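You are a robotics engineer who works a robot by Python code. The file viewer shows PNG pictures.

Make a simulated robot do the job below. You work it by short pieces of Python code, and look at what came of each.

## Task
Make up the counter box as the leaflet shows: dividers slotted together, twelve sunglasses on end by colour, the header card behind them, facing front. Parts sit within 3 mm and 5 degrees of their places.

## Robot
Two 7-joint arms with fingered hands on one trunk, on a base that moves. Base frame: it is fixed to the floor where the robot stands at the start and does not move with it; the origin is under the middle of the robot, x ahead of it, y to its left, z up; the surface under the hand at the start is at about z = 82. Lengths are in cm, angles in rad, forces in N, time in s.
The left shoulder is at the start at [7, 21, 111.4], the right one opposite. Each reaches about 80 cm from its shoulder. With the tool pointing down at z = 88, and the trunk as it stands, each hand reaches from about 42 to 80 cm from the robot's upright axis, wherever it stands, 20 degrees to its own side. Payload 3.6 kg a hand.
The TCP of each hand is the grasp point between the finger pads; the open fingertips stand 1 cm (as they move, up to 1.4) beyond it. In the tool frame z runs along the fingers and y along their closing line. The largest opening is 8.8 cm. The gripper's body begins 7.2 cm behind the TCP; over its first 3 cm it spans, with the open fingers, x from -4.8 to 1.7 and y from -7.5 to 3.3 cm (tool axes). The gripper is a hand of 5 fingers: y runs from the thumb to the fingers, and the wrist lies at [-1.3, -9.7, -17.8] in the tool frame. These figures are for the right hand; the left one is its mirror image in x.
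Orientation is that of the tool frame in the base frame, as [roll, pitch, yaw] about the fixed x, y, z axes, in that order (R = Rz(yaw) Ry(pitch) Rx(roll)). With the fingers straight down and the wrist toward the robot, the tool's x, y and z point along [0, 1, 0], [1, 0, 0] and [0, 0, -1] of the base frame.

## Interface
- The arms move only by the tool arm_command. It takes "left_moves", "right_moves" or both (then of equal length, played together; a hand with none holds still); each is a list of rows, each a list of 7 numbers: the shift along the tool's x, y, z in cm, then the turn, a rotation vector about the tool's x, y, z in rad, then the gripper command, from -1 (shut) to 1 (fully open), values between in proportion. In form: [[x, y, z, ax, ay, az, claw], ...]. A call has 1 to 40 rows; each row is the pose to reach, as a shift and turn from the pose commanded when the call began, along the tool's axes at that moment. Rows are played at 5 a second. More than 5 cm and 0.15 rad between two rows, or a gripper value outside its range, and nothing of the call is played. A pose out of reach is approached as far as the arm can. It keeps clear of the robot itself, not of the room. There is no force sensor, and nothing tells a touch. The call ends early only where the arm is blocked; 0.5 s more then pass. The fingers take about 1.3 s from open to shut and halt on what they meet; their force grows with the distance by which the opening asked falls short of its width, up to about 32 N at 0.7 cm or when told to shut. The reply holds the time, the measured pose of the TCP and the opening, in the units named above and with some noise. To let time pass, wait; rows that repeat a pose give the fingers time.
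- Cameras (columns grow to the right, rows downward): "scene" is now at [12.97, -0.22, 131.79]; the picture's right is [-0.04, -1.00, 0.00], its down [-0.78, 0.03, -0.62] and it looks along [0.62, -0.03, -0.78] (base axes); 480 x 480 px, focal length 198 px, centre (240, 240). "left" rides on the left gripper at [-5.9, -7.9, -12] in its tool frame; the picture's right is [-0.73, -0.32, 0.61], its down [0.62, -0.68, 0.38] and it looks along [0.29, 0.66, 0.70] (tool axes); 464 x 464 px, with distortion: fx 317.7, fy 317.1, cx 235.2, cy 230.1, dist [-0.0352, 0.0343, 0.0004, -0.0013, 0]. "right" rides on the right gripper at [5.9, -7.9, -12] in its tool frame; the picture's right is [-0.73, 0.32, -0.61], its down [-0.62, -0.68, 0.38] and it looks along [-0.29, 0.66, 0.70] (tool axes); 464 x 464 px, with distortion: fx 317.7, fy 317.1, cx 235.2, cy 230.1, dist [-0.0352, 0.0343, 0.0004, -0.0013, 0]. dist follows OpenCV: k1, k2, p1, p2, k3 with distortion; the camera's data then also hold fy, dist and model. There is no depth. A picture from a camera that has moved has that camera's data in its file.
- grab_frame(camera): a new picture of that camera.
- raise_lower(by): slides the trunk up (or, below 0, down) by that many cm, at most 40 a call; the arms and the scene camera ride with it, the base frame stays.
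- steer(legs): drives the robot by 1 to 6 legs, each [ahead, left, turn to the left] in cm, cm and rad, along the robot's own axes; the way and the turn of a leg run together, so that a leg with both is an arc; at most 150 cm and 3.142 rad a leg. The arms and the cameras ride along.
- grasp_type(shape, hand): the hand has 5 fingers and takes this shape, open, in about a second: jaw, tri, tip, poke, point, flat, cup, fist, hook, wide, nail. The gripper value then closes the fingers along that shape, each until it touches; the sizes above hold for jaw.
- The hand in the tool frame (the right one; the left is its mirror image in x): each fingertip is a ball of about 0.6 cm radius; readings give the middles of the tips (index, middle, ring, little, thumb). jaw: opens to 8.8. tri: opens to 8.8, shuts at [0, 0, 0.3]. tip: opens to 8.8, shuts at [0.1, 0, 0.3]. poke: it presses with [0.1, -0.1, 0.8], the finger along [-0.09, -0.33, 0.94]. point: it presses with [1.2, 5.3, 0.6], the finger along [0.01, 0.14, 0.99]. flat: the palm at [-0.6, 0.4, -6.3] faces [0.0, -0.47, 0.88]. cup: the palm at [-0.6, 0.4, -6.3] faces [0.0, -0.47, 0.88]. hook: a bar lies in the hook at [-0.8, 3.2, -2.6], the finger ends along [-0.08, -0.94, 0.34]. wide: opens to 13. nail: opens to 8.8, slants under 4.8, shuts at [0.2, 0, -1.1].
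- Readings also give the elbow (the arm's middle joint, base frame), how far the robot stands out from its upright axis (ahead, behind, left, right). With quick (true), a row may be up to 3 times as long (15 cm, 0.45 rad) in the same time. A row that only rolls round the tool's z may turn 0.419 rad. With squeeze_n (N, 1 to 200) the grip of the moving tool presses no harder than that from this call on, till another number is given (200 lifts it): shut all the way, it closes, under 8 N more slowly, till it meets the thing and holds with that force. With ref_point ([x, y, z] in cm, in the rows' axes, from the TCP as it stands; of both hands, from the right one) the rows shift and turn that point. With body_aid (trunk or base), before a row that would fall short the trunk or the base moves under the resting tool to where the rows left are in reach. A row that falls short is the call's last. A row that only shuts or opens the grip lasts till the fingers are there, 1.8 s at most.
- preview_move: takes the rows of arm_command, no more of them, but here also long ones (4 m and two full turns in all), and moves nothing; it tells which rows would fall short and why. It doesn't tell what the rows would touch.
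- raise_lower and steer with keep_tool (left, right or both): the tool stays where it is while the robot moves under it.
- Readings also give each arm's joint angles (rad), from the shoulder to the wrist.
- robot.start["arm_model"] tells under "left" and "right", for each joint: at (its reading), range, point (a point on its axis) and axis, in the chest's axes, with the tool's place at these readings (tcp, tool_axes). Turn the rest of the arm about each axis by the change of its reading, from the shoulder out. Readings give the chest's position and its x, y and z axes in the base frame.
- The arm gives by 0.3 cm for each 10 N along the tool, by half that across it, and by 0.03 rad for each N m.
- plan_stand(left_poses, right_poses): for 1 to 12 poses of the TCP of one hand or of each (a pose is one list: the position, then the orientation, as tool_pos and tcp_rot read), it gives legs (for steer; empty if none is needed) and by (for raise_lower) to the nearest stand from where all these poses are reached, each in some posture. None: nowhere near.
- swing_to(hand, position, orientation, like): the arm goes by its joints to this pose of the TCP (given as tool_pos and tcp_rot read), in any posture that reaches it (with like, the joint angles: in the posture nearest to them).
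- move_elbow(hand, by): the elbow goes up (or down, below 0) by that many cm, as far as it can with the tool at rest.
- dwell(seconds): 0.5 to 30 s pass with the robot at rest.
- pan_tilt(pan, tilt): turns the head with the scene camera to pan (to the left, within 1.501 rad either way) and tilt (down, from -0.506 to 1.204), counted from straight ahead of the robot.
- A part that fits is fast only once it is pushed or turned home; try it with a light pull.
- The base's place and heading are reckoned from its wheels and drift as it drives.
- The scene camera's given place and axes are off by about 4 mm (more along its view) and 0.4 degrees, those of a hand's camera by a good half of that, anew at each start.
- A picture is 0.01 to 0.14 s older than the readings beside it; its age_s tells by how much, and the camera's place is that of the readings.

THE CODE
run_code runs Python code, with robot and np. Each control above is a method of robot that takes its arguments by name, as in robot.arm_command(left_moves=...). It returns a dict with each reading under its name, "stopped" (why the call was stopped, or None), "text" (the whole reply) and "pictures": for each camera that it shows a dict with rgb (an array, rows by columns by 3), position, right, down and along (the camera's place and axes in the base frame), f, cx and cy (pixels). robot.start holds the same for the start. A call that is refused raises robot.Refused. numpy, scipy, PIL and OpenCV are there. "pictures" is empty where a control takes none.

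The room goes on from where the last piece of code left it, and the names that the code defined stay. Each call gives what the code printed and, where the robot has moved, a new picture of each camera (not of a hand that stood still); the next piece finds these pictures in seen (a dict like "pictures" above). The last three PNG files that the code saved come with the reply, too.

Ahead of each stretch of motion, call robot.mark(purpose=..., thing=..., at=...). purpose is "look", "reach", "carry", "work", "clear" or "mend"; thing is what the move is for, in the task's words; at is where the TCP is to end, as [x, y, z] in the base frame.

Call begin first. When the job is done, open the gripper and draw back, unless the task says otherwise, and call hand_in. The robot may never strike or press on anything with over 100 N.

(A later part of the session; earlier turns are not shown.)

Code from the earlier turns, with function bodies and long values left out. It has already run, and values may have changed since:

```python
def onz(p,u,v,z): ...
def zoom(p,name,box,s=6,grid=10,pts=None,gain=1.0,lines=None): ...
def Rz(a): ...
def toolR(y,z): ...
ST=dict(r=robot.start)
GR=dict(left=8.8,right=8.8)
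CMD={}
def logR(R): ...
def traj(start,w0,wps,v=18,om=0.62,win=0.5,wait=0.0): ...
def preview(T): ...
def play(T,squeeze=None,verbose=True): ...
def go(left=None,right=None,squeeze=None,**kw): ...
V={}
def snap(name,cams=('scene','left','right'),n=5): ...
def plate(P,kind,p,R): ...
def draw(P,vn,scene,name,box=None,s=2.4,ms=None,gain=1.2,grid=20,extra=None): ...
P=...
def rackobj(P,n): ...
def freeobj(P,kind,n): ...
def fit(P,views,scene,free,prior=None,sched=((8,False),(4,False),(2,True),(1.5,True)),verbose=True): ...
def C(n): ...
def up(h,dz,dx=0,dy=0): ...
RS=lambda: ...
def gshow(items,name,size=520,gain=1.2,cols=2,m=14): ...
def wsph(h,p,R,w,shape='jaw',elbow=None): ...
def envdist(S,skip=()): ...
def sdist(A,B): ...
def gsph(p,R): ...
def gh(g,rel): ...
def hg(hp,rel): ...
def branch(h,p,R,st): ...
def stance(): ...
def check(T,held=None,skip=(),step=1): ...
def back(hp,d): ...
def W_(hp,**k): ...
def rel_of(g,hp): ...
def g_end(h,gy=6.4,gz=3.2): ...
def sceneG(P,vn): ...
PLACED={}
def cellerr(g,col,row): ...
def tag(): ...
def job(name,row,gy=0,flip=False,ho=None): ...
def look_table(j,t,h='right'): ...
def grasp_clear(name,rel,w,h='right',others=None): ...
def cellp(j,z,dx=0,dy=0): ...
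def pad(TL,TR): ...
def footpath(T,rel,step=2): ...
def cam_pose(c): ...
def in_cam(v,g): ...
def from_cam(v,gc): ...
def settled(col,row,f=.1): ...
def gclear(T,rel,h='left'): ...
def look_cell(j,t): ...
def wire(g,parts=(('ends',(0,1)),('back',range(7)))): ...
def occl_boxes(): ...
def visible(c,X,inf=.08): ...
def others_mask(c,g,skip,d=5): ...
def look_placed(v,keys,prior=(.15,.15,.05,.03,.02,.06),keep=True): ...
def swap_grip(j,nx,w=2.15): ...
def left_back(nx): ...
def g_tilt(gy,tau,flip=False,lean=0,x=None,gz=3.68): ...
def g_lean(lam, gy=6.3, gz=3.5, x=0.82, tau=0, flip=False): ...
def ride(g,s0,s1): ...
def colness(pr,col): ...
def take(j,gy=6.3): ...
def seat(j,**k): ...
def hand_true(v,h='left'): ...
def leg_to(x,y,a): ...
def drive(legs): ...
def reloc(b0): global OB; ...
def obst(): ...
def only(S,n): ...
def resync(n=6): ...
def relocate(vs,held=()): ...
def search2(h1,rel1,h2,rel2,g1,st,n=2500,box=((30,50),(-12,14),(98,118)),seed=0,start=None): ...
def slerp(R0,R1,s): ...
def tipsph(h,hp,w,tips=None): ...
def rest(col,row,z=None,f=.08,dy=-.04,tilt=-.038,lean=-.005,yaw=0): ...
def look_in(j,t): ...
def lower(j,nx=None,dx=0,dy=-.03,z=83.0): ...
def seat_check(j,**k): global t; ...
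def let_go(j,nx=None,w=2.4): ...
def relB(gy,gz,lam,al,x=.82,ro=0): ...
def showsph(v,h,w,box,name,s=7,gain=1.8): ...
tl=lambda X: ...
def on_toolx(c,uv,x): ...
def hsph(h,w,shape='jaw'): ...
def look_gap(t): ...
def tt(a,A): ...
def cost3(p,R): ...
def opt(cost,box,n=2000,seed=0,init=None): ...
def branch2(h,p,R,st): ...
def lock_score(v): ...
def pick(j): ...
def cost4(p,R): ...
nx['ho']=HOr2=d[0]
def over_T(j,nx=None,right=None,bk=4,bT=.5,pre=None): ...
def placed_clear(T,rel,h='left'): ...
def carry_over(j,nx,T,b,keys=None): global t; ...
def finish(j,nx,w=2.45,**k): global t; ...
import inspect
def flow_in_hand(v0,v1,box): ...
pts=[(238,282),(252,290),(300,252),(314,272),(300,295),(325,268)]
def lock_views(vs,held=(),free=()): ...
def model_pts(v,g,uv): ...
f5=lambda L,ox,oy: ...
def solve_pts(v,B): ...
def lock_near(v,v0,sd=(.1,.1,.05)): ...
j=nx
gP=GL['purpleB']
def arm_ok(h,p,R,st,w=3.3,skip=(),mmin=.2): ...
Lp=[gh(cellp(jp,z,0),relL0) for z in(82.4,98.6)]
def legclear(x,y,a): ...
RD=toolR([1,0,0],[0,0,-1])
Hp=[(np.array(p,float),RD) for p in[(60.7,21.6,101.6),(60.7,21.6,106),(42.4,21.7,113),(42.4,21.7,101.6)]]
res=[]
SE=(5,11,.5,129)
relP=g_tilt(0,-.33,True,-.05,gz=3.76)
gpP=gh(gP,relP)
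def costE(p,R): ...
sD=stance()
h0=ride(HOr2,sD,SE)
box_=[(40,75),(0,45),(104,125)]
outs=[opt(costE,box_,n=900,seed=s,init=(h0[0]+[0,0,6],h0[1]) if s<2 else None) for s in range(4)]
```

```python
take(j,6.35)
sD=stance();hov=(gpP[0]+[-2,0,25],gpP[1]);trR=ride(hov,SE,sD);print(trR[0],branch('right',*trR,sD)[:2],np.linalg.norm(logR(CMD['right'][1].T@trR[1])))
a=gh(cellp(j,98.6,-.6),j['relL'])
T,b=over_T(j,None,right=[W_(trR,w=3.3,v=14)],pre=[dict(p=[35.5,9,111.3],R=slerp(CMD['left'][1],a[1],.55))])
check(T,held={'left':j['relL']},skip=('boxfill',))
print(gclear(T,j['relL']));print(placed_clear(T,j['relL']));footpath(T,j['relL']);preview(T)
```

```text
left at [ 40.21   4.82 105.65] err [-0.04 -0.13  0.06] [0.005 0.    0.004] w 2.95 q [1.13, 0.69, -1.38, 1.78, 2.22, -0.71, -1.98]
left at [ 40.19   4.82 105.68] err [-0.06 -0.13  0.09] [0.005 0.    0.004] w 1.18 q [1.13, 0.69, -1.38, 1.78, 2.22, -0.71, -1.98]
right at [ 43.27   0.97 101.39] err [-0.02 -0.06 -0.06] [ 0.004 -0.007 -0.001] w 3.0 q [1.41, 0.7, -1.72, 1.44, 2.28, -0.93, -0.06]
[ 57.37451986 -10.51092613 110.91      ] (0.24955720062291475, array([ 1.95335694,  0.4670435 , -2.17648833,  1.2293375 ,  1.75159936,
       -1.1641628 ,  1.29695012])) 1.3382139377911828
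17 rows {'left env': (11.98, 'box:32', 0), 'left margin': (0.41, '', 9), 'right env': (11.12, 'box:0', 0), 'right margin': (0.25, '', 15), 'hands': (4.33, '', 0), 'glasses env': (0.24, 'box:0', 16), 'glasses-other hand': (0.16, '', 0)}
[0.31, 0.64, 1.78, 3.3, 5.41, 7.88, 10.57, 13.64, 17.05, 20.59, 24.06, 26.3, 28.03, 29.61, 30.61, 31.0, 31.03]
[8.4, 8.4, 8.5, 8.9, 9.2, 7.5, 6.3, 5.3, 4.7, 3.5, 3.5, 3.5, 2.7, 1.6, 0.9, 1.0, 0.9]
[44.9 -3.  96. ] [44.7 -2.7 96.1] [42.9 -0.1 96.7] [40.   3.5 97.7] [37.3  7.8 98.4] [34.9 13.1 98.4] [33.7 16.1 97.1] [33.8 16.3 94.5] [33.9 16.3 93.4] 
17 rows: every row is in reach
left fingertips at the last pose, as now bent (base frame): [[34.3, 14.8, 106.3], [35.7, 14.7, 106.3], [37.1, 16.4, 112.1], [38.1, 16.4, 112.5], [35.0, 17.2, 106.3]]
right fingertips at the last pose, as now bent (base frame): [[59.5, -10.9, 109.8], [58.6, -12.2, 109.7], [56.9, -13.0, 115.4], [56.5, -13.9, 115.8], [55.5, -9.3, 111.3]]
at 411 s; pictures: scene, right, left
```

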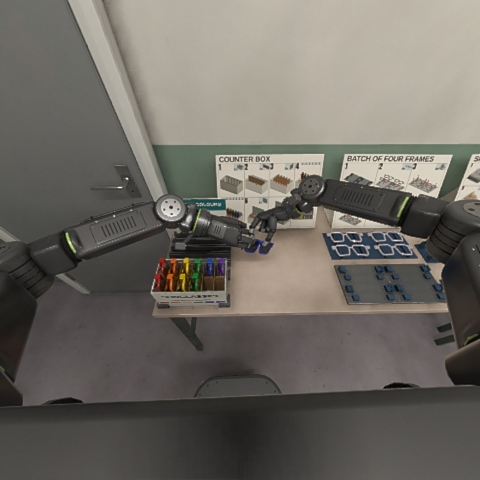

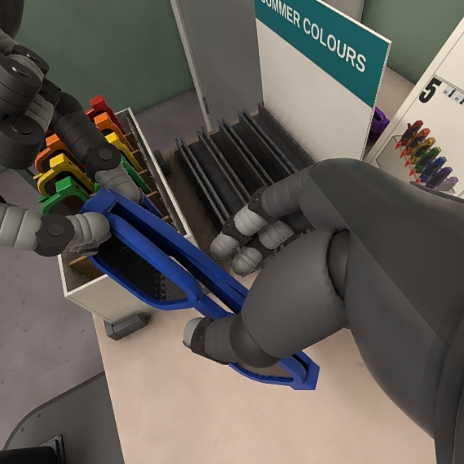

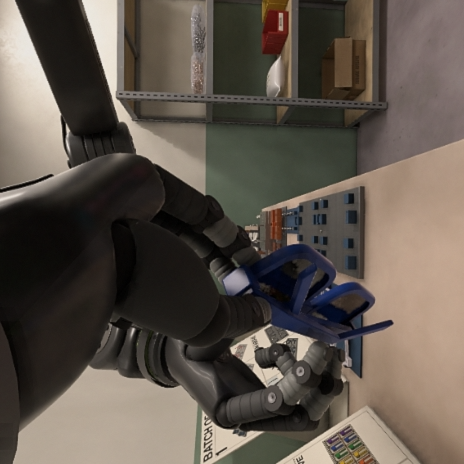

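```python
carry_over(j,None,T,b,keys=[('green','front'),('yellow','front'),('green','back'),('yellow','back')])
```

```text
left at [ 34.86  16.02 106.56] err [-0.05  0.02 -0.08] [-0.002  0.002 -0.001] w 1.05 q [1.72, 0.87, -1.86, 2.06, 1.92, -0.8, -0.59]
right at [ 57.48 -10.49 110.88] err [ 0.11  0.02 -0.03] [ 0.007 -0.     0.004] w 3.02 q [1.98, 0.47, -2.22, 1.25, 1.78, -1.13, 1.3]
L118 [-0.06  0.01  0.02] [ 0.001 -0.001 -0.002] [88, 88, 86, 67, 88, 88, 88]
fine blue [ 31.53  15.28 100.37] [1.199 1.188 1.173] n [(159, 0.69)] med 0.46 sd [0.018 0.031 0.062 0.003 0.003 0.013] nuis []
gfit  foot [ 0.02 -0.07 10.94] mid [-0.1   0.05 10.93] turn [-0.9 -1.  -3.5] deg
gfine foot [-0.1  -0.06 11.01] mid [-0.17  0.11 11.01] turn [-1.4 -0.6 -1.9] deg
[0.68 6.25 3.43] [0.011 0.033 0.024]
green front foot [ 0.17 -0.1  -0.02] mid [-0.14 -0.04 -0.03] turn [-0.5 -2.5  0. ] deg
yellow front foot [ 0.13 -0.23 -0.03] mid [-0.22 -0.07 -0.04] turn [-1.3 -3.  -1.5] deg
green back foot [ 0.16 -0.   -0.03] mid [-0.31 -0.01 -0.05] turn [ 0.1 -3.8 -1.5] deg
yellow back foot [ 0.27 -0.26 -0.04] mid [-0.17 -0.22 -0.05] turn [-0.3 -3.7  1.5] deg
at 415 s; pictures: scene, right, left, a.png
```

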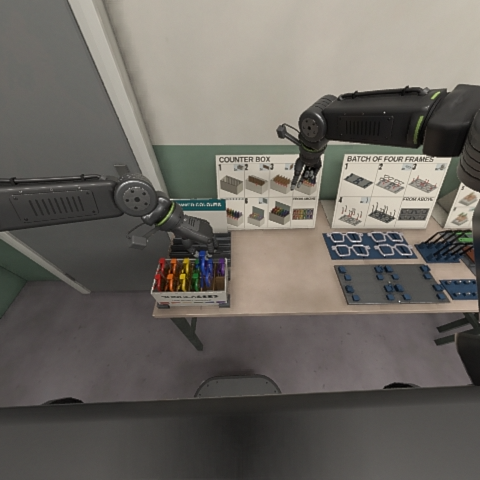

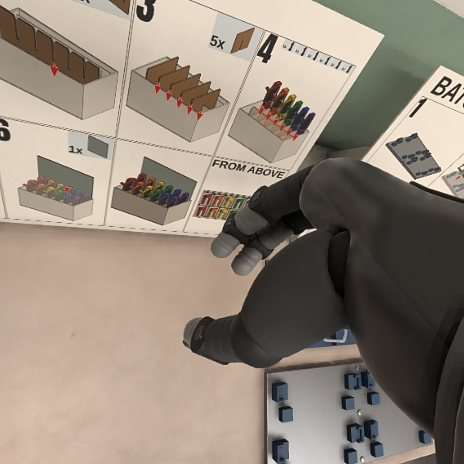

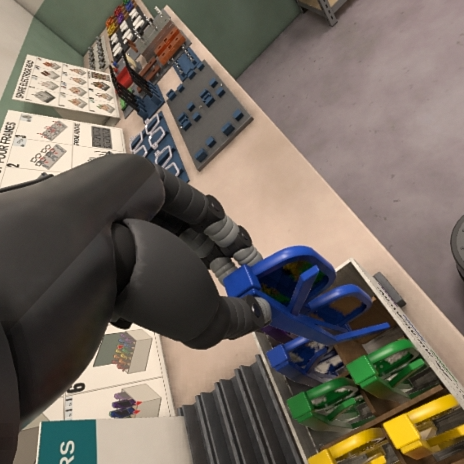

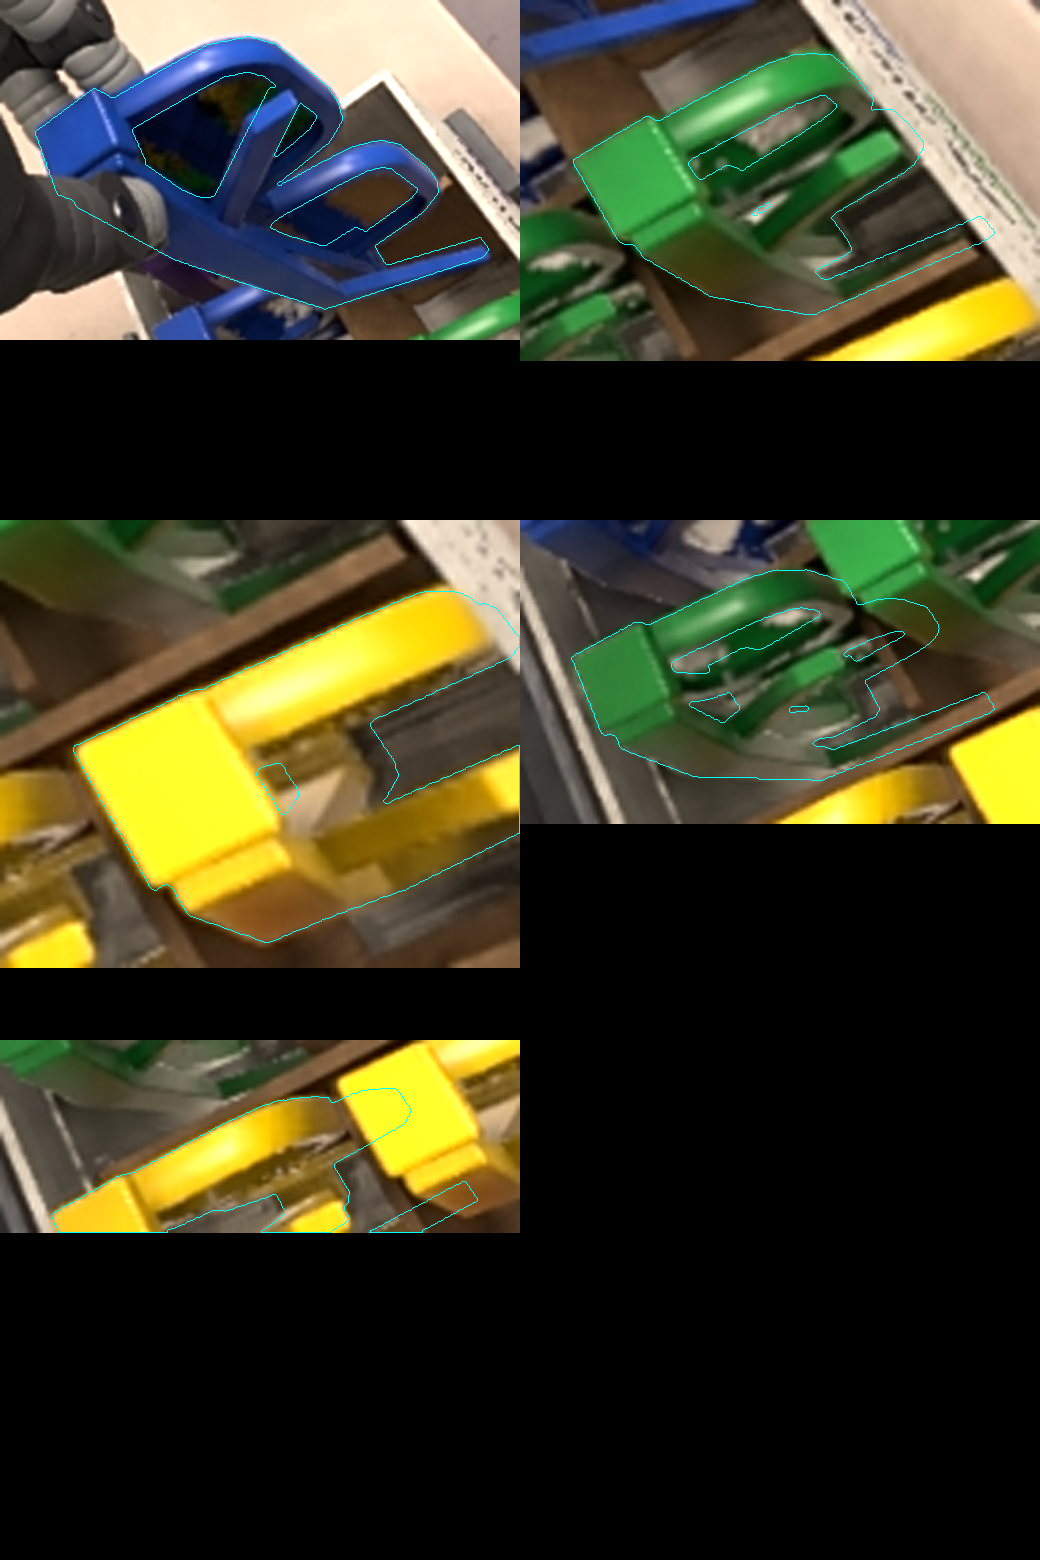

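```python
lower(j,None,dx=.03)
t=tag();snap(t,('left',));it0=look_in(j,t)
print(flow_in_hand('L118','L'+t,pts));print(cellerr(hg(CMD['left'],j['relL2']),'blue','front'))
it=look_placed('L'+t,[('green','front'),('yellow','front')],keep=False)
gshow(it0+it[:1],'a.png',m=6,gain=1.7)
```

```text
left at [35.11 15.73 96.14] err [-0.09 -0.02 -0.05] [-0.002  0.003 -0.003] w 1.1 q [1.53, 0.79, -1.98, 1.95, 1.73, -0.62, -0.58]
L119 [-0.02 -0.14  0.03] [ 0.    -0.003 -0.   ] [98, 93, 98, 76, 67, 98, 98]
unmoved foot [-0.02 -0.05  0.58] mid [-0.03 -0.05  0.58] turn [ 0.  -0.1  0. ] deg
fine blue [31.71 14.94 89.94] [1.202 1.21  1.218] n [(101, 0.63)] med 0.52 sd [0.042 0.028 0.045 0.004 0.008 0.014] nuis []
now     foot [ 0.01 -0.14  0.6 ] mid [-0.04 -0.14  0.6 ] turn [ 0.  -0.4  0.4] deg
[(np.float64(0.5), np.float64(-0.25), 0.97), (np.float64(0.75), np.float64(-0.5), 0.98), (np.float64(0.0), np.float64(1.0), 0.71), (np.float64(0.25), np.float64(-1.5), 0.97), (np.float64(1.75), np.float64(-5.0), 0.63), (np.float64(5.0), np.float64(-3.75), 0.71)]
foot [ 0.03 -0.03  0.58] mid [ 0.03 -0.03  0.58] turn [ 0. -0.  0.] deg
green front foot [-0.01 -0.04 -0.01] mid [-0.24 -0.03 -0.02] turn [-0.2 -1.9  1.2] deg
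yellow front foot [ 0.5  -0.13 -0.01] mid [-0.06 -0.02 -0.04] turn [-0.8 -4.7 -1. ] deg
at 418 s; pictures: scene, left, a.png
```

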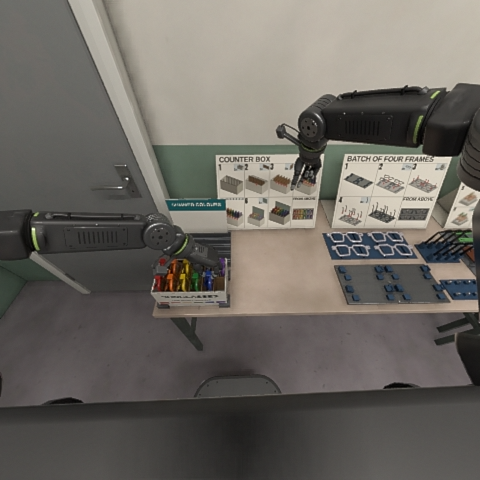

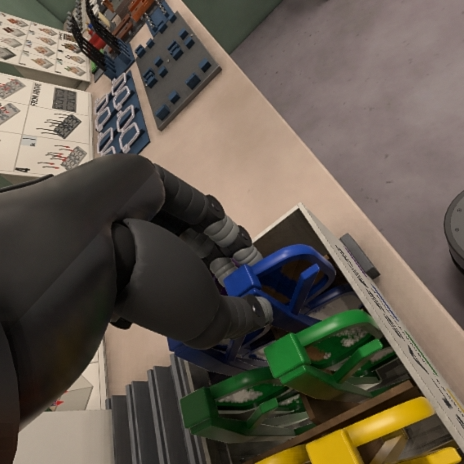

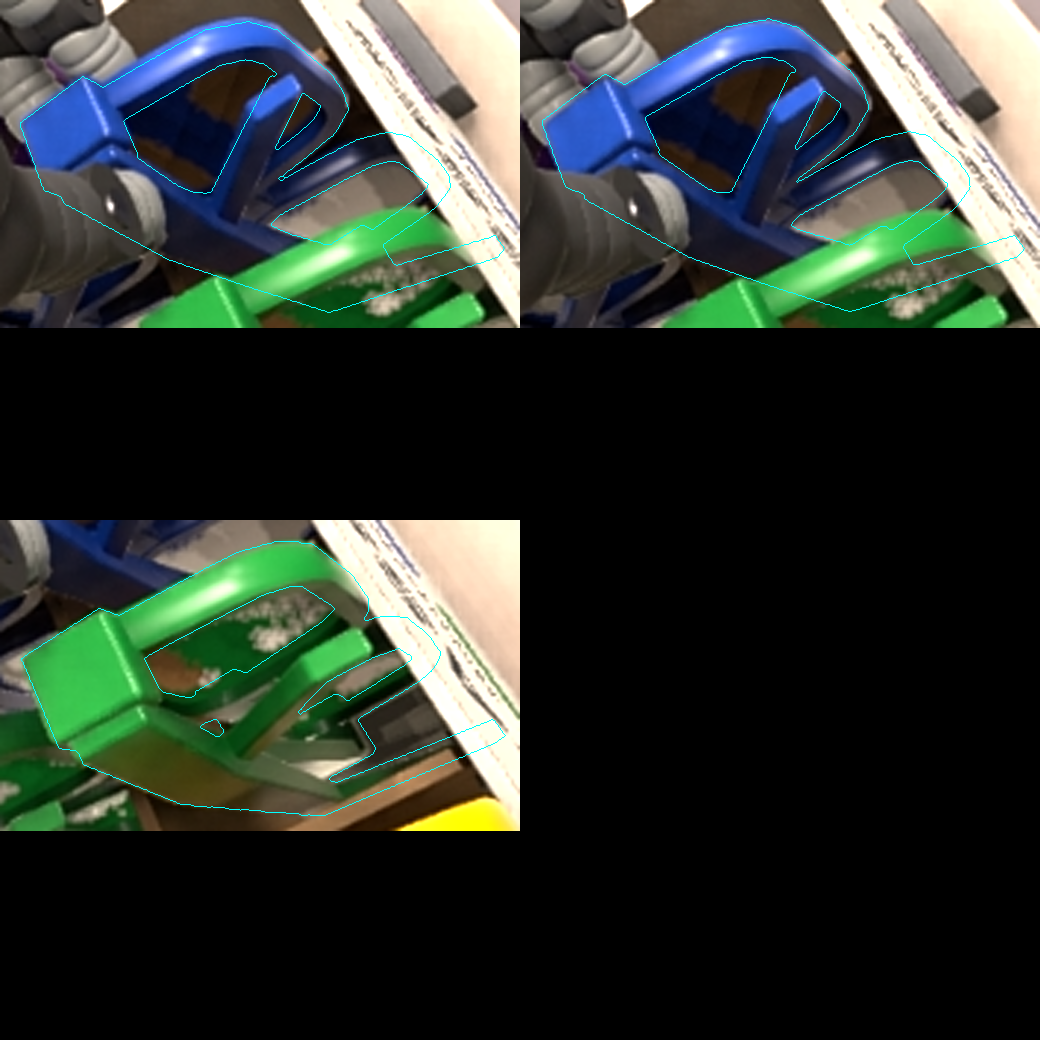

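```python
g0=it0[0][1:];g1=it0[1][1:];gm=((g0[0]+g1[0])/2,slerp(g0[1],g1[1],.5));rel=rel_of(gm,CMD['left']);gc=in_cam('L'+t,gm);tprev=t
tg=rest('blue','front',P['zs']+.04,f=.14,dy=-.05,tilt=-.03,lean=-.005,yaw=.022);hp=gh(tg,rel);print((hp[0]-CMD['left'][0]).round(2))
go(left=[W_(hp,v=2.5,om=.12)],win=.2)
t=tag();snap(t,('left',));lock_views(['L'+t],[tg]);g=from_cam('L'+t,gc);print(cellerr(g,'blue','front'))
print(flow_in_hand('L'+tprev,'L'+t,pts))
it=look_placed('L'+t,[('green','front'),('yellow','front')],keep=False)
```

```text
[-0.2   0.13 -0.54]
left at [34.98 15.77 95.84] err [-0.02 -0.11  0.19] [0.003 0.    0.   ] w 1.06 q [1.54, 0.79, -2.01, 1.98, 1.65, -0.57, -0.51]
L120 [-0.1  -0.1  -0.04] [ 0.001 -0.001  0.001] [74, 73, 73, 74, 74, 74, 74]
foot [ 0.11 -0.06  0.11] mid [-0.1  -0.07  0.11] turn [ 0.  -1.8  1.3] deg
[(np.float64(-0.25), np.float64(0.0), 0.97), (np.float64(-0.25), np.float64(0.0), 0.99), (np.float64(-0.5), np.float64(-0.25), 1.0), (np.float64(-0.25), np.float64(-0.25), 0.99), (np.float64(0.0), np.float64(-0.75), 0.95), (np.float64(-3.25), np.float64(0.75), 0.46)]
green front foot [ 0.21  0.02 -0.03] mid [-0.11 -0.01 -0.03] turn [ 0.2 -2.6  2.3] deg
yellow front foot [ 0.53 -0.13 -0.02] mid [-0.03 -0.02 -0.04] turn [-0.8 -4.7 -1.3] deg
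at 419 s; pictures: scene, left
```

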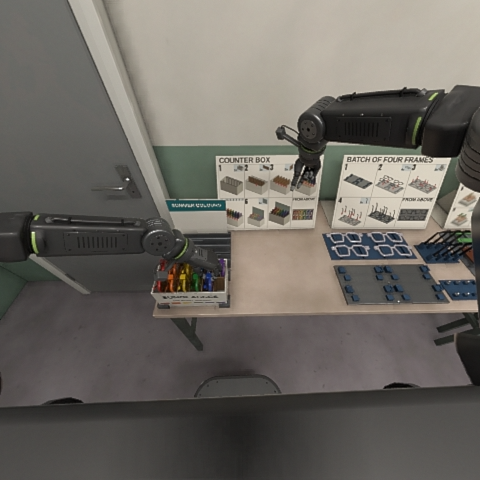

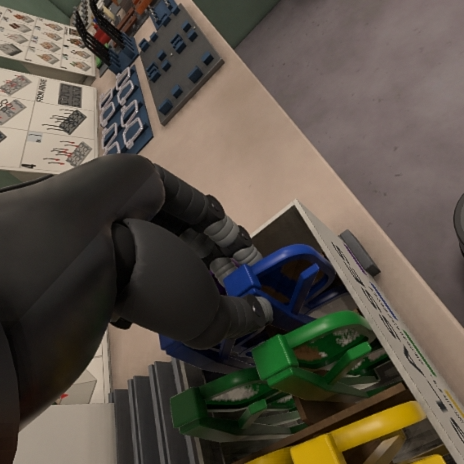

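```python
r=let_go(j,None,w=2.35)
tprev=t;t=tag();snap(t,('left',));lock_views(['L'+t])
print('blue',flow_in_hand('L'+tprev,'L'+t,pts));print('green',flow_in_hand('L'+tprev,'L'+t,[(283,337),(290,365),(365,345),(340,315)]));print('box',flow_in_hand('L'+tprev,'L'+t,[(296,203),(355,245)]))
it=look_placed('L'+t,[('blue','front'),('green','front')],keep=False)
gshow(it,'a.png',m=8,gain=1.7)
HOE=(h0[0]+[-3,-1,4],h0[1]);print(costE(*HOE)[1])
```

```text
left at [34.99 15.78 95.79] err [-0.01 -0.1   0.14] [0.003 0.002 0.   ] w 2.34 q [1.54, 0.79, -2.02, 1.98, 1.65, -0.57, -0.51]
L121 [-0.09 -0.09 -0.04] [ 0.    -0.001  0.001] [73, 73, 73, 72, 72, 73, 73]
blue [(np.float64(4.75), np.float64(-1.0), 0.93), (np.float64(4.5), np.float64(0.0), 0.59), (np.float64(5.0), np.float64(1.75), 0.99), (np.float64(5.0), np.float64(3.75), 0.91), (np.float64(2.5), np.float64(4.25), 0.85), (np.float64(3.75), np.float64(4.5), 0.88)]
green [(np.float64(-0.25), np.float64(-1.0), 0.94), (np.float64(-0.5), np.float64(-1.0), 0.98), (np.float64(-0.25), np.float64(-1.0), 0.99), (np.float64(0.5), np.float64(-1.25), 0.98)]
box [(np.float64(-0.25), np.float64(-1.0), 0.99), (np.float64(1.0), np.float64(1.0), 0.99)]
blue front foot [ 0.13 -0.14 -0.  ] mid [-0.17 -0.06 -0.01] turn [-0.6 -2.5 -1.4] deg
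green front foot [ 0.15  0.   -0.02] mid [-0.15 -0.01 -0.03] turn [ 0.1 -2.5  1.4] deg
{'p': array([ 60.02471642,  26.3990504 , 111.09928086]), 'R': array([[-0.20435212, -0.9674145 ,  0.14949715],
       [ 0.51383744, -0.23599742, -0.82478864],
       [ 0.83319344, -0.09173007,  0.54532036]]), 'm': array([0.59, 0.36, 0.27, 0.54]), 'e': 7.45, 'd': 1.3, 'ar': np.float64(1.51), 'al': np.float64(1.79), 'dl': 22, 'dr': 13, 'qr': array([ 1.82,  1.04, -1.93,  1.82,  1.99, -0.77,  2.41]), 'ql': array([ 1.95, -0.03, -2.19,  2.02,  0.28, -1.05, -0.33])}
at 420 s; pictures: scene, left, a.png
```

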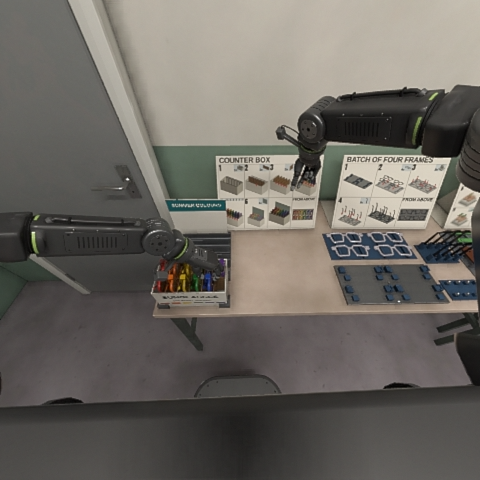

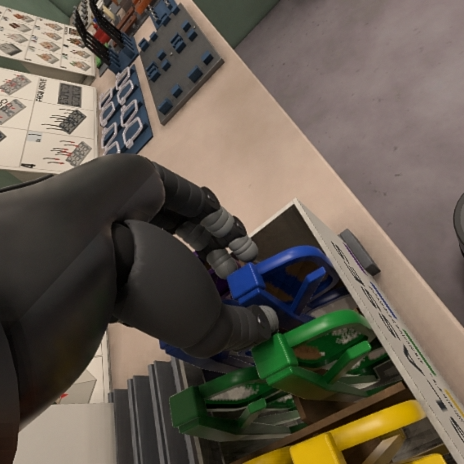

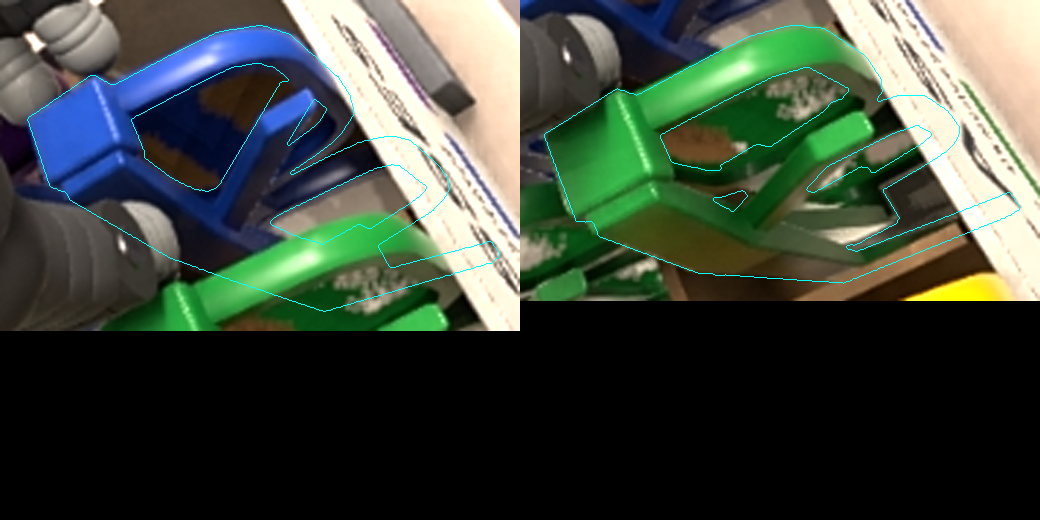

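```python
HOE=(h0[0]+[0,0,5],h0[1])
R0=CMD['left'][1]
lw=[dict(p=up('left',.25,0,-.12),R=R0,v=1.5),dict(p=up('left',1.3,0,-.15),R=R0,v=4),dict(p=up('left',3.5,0,-.15),R=R0,v=10),dict(p=up('left',12,1,0),R=R0,w=3.1)]
TL=traj(CMD['left'],GR['left'],lw,win=.35)
sD=stance();leg=leg_to(*SE[:3]);print(sD,leg)
x0,y0,a0=ST['r']['robot x, y, heading']
for s in np.linspace(0,1,6):
    th=leg[2]*s;Vm=np.eye(2) if th<1e-4 else np.array([[np.sin(th),np.cos(th)-1],[1-np.cos(th),np.sin(th)]])/th
    d=Rz(a0)[:2,:2]@Vm@np.array(leg[:2])*s;st=(x0+d[0],y0+d[1],a0+th,sD[3]);o=[]
    for h,hp_ in(('left',TL[-1][:2]),('right',CMD['right'])):
        q=ride(hp_,(x0,y0,a0),st);o.append((q[0].round(0).tolist(),envdist(wsph(h,*q,3.2,'tri',branch(h,*q,st)[2]))))
    print(np.round(st[:3],2),round(legclear(*st[:3]),1),o)
```

```text
(-6.13, 7.21, 0.017, 128.13) [11.944366339905121, 0.6541088918015922, 0.483]
[-6.27  7.35  0.02] 17.4 [([36.0, 16.0, 108.0], (10.0, 'boxfill:0')), ([57.0, -11.0, 111.0], (16.07, 'leaf0:2'))]
[-3.9   7.64  0.11] 15.7 [([37.0, 20.0, 108.0], (10.0, 'boxfill:0')), ([61.0, -4.0, 111.0], (12.45, 'leaf0:7'))]
[-1.56  8.15  0.21] 14.1 [([38.0, 25.0, 108.0], (10.0, 'boxfill:0')), ([64.0, 3.0, 111.0], (9.4, 'leaf0:7'))]
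[0.72 8.89 0.31] 12.6 [([39.0, 29.0, 108.0], (10.0, 'boxfill:0')), ([67.0, 10.0, 111.0], (6.99, 'leaf0:7'))]
[2.91 9.84 0.4 ] 11.1 [([39.0, 34.0, 108.0], (10.0, 'boxfill:0')), ([69.0, 17.0, 111.0], (5.26, 'leaf0:7'))]
[ 5.  11.   0.5] 9.2 [([38.0, 38.0, 108.0], (10.69, 'boxfill:0')), ([70.0, 25.0, 111.0], (8.43, 'leaf0:17'))]
at 420 s; pictures: none, as the robot has not moved
```

```python
robot.mark(purpose='clear',thing=j['thing'],at=TL[-1][0].round(1).tolist())
play({'left':TL})
t=tag();snap(t,('left',));lock_views(['L'+t]);it=look_placed('L'+t,[('blue','front'),('green','front'),('blue','back'),('green','back'),('purple','back')],keep=False)
robot.mark(purpose='reach',thing='purple sunglasses',at=hov[0].round(1).tolist())
drive([leg_to(*SE[:3])]);resync(1)
t=tag();snap(t)
```

```text
left at [ 35.85  15.91 107.67] err [-0.15  0.03  0.02] [0.003 0.    0.   ] w 2.96 q [1.72, 0.86, -1.84, 2.05, 1.85, -0.8, -0.49]
L122 [-0.04 -0.01 -0.04] [ 0.    -0.001 -0.001] [138, 148, 74, 138, 138, 138, 138]
blue front foot [ 0.19 -0.12 -0.02] mid [-0.13 -0.04 -0.03] turn [-0.6 -2.7 -1.4] deg
green front foot [ 0.27  0.03 -0.02] mid [-0.08  0.01 -0.03] turn [ 0.1 -2.9  0.2] deg
blue back foot [ 0.16 -0.08 -0.03] mid [-0.3  -0.09 -0.05] turn [ 0.2 -3.8 -0.6] deg
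green back foot [ 0.12 -0.13 -0.04] mid [-0.33 -0.07 -0.05] turn [-0.5 -3.7 -1.7] deg
purple back foot [ 0.28 -0.14 -0.03] mid [-0.24 -0.14 -0.05] turn [-0.  -4.3 -0.1] deg
left drift [ 0.04 -0.3   0.04] [ 0.003  0.003 -0.003]
right drift [ 0.17 -0.41 -0.15] [-0.002  0.003  0.001]
[5.05, 11.47, 0.504] clock: 424.7
left_tool_pos: [38.45, 38.49, 107.69]
left_tcp_rot: [-3.12, -0.014, 0.535]
left_width: 2.96
left_shape: tri
left_fingertips: [[-0.73, 2.24, 0.33], [0.63, 2.2, 0.32], [2.06, -0.64, -4.64],
left [ 0.04 -0.3   0.04] [ 0.003  0.003 -0.003] [0. 0. 0.]
right [ 0.17 -0.41 -0.15] [-0.002  0.003  0.001] [0. 0. 0.]
at 425 s; pictures: scene, right, left
```

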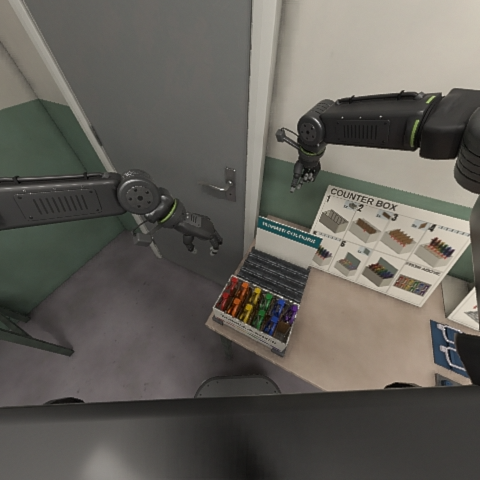

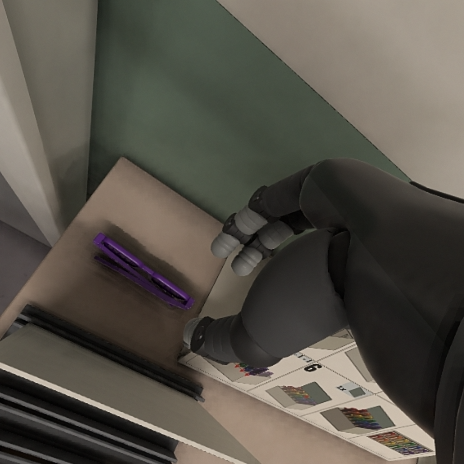

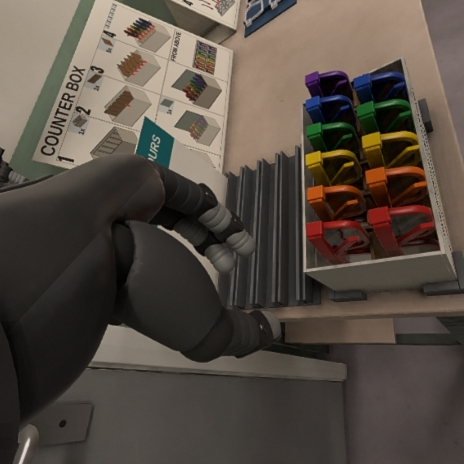

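```python
relocate(['S'+t,'L'+t])
draw(P,'L'+t,sceneG,'a.png',(280,20,464,310),4)
draw(P,'S'+t,sceneG,'b.png',(190,200,340,370),6)
print([ (v,lock_score(v)) for v in('L'+t,'S'+t)])
```

```text
S123 [-0.025 -0.003  0.007  0.    -0.001  0.   ]
L123 [-0.005 -0.027  0.009  0.001 -0.    -0.   ]
box moved by [0.139 0.341 0.005]
[('L123', np.float64(126.53031989606075)), ('S123', np.float64(14.072820860954785))]
at 425 s; pictures: a.png, b.png
```

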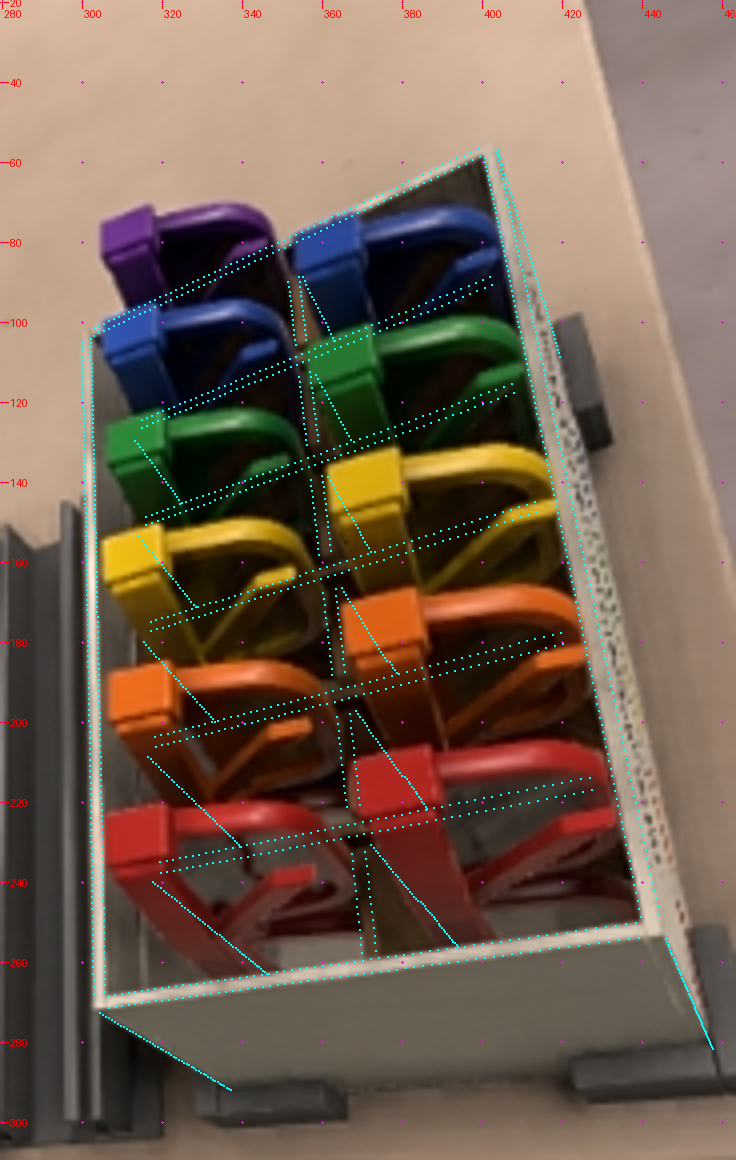

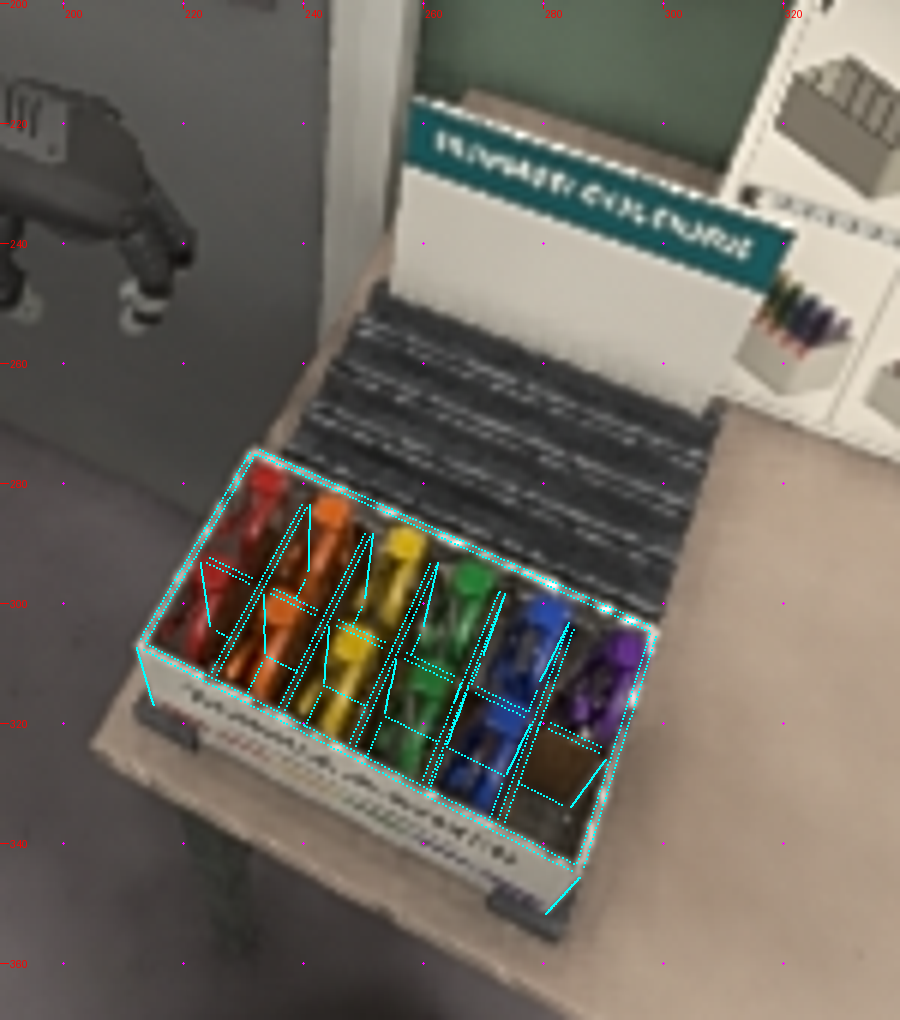

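```python
it=look_placed('L'+t,list(PLACED),keep=False)
j=job('purpleB','front',0,True,ho=HOE);j['rel']=relP
it=look_table(j,t);gshow([it],'a.png',m=20,gain=1.8)
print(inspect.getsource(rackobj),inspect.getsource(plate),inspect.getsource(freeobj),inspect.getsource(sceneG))
print({k:round(float(v),3) for k,v in P.items() if k.startswith('h')})
```

```text
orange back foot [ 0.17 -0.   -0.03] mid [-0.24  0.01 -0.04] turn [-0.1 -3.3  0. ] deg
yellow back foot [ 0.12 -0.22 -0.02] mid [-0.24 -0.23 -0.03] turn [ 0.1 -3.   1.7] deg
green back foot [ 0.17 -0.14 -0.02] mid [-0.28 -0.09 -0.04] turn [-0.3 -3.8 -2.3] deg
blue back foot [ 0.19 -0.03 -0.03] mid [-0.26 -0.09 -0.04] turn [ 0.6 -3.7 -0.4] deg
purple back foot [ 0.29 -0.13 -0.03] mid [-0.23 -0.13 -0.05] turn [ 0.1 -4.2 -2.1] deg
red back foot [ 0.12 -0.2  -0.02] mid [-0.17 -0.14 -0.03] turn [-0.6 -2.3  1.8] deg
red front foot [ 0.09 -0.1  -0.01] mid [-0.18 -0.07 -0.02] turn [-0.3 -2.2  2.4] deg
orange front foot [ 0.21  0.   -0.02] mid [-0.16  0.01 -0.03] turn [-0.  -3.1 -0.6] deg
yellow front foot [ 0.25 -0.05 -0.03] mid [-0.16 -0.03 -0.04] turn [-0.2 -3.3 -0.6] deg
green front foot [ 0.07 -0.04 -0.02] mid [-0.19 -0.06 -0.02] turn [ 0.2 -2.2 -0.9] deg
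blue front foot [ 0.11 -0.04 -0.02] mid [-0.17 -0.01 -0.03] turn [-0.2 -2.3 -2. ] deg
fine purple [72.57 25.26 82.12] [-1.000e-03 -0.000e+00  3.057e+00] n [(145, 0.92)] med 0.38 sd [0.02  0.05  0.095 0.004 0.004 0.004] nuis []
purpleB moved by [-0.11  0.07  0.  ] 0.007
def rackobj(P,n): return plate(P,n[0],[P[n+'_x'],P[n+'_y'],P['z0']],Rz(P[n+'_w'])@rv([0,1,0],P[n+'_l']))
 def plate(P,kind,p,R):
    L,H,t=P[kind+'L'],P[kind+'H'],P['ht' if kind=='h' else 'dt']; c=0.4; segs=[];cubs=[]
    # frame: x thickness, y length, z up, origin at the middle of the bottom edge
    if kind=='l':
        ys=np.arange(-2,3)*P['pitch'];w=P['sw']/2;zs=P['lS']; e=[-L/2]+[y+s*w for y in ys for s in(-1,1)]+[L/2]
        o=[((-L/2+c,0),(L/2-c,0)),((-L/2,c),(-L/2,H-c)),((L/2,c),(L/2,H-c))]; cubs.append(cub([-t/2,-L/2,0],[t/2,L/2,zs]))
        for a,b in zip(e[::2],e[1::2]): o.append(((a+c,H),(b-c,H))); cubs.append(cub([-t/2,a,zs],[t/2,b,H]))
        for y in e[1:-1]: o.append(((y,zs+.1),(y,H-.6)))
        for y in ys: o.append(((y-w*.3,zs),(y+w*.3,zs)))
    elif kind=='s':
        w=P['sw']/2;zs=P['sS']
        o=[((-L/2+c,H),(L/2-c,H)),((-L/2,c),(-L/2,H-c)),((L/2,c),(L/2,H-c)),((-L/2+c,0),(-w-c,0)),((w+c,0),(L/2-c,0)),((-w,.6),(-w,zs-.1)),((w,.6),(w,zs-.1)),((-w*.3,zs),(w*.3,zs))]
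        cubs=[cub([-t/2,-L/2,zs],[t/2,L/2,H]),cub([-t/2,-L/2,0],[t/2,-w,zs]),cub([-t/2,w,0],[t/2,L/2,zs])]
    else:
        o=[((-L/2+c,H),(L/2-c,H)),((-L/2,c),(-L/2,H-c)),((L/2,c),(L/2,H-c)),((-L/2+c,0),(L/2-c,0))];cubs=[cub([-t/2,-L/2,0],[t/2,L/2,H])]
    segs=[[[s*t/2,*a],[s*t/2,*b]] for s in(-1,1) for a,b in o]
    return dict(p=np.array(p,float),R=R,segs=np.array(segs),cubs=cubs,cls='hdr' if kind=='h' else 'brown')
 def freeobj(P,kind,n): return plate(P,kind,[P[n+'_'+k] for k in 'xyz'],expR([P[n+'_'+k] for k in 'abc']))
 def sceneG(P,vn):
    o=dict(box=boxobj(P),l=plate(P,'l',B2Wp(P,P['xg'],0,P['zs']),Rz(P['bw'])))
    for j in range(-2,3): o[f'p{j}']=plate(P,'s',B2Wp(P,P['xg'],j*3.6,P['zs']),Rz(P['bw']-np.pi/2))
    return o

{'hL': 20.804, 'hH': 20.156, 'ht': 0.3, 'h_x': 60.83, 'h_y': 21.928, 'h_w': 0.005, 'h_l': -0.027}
at 425 s; pictures: a.png
```

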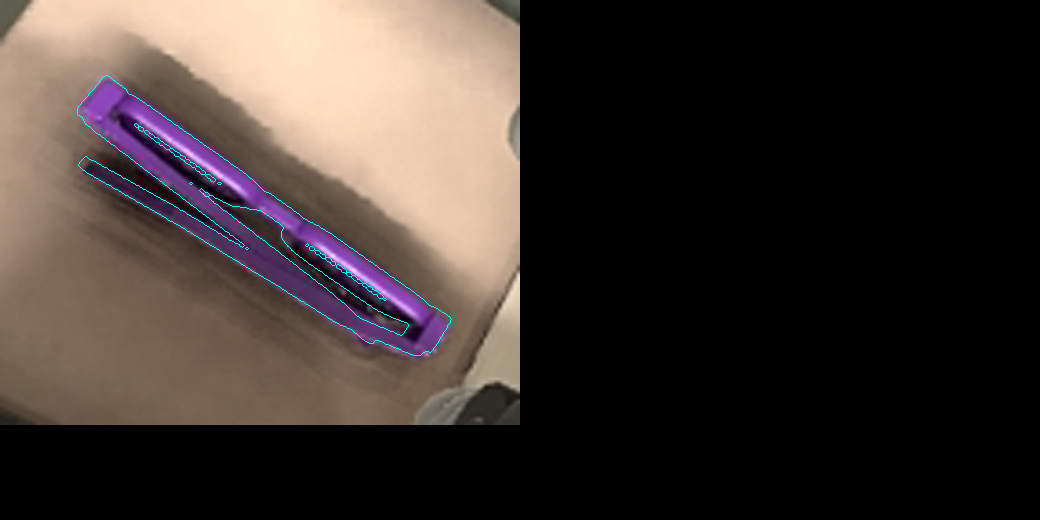

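```python
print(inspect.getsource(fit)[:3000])
def sceneH(P,vn): return dict(h=rackobj(P,'h'))
for v in('S'+t,'R'+t,'L'+t): V[v]['mask']=None if False else V[v].get('mask')
draw(P,'R'+t,sceneH,'a.png',(0,280,260,464),4);draw(P,'S'+t,sceneH,'b.png',(240,200,340,290),8);draw(P,'L'+t,sceneH,'c.png',(110,90,260,200),6)
```

```text
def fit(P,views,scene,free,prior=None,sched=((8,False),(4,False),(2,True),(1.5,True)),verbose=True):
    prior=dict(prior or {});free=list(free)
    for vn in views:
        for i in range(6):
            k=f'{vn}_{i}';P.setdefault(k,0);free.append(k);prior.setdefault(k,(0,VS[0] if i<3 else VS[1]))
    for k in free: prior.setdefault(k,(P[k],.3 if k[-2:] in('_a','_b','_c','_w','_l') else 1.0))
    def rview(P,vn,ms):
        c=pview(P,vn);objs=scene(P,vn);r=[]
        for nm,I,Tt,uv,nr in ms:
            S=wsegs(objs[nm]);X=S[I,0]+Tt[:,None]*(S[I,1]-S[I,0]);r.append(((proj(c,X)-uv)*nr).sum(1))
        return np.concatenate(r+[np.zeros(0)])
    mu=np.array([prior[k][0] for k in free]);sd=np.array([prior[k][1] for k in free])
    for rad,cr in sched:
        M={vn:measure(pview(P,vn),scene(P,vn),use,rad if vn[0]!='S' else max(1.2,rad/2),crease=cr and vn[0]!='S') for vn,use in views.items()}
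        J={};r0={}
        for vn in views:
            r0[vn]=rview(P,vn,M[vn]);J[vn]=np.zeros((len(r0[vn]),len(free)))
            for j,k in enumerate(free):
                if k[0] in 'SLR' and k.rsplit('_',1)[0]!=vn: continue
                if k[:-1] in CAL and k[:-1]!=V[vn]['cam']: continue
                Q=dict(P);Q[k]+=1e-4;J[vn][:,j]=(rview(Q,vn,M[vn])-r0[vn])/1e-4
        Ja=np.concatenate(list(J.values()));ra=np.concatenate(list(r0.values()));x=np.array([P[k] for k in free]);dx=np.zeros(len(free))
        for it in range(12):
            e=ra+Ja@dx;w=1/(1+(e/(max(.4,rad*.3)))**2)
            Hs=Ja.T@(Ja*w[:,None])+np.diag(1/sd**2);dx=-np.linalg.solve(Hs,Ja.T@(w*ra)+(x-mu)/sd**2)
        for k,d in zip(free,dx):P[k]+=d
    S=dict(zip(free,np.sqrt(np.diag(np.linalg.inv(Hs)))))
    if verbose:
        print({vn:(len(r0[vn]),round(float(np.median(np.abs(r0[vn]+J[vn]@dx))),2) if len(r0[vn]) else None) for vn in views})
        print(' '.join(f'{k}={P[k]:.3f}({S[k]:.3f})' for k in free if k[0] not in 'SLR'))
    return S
at 425 s; pictures: a.png, b.png, c.png
```

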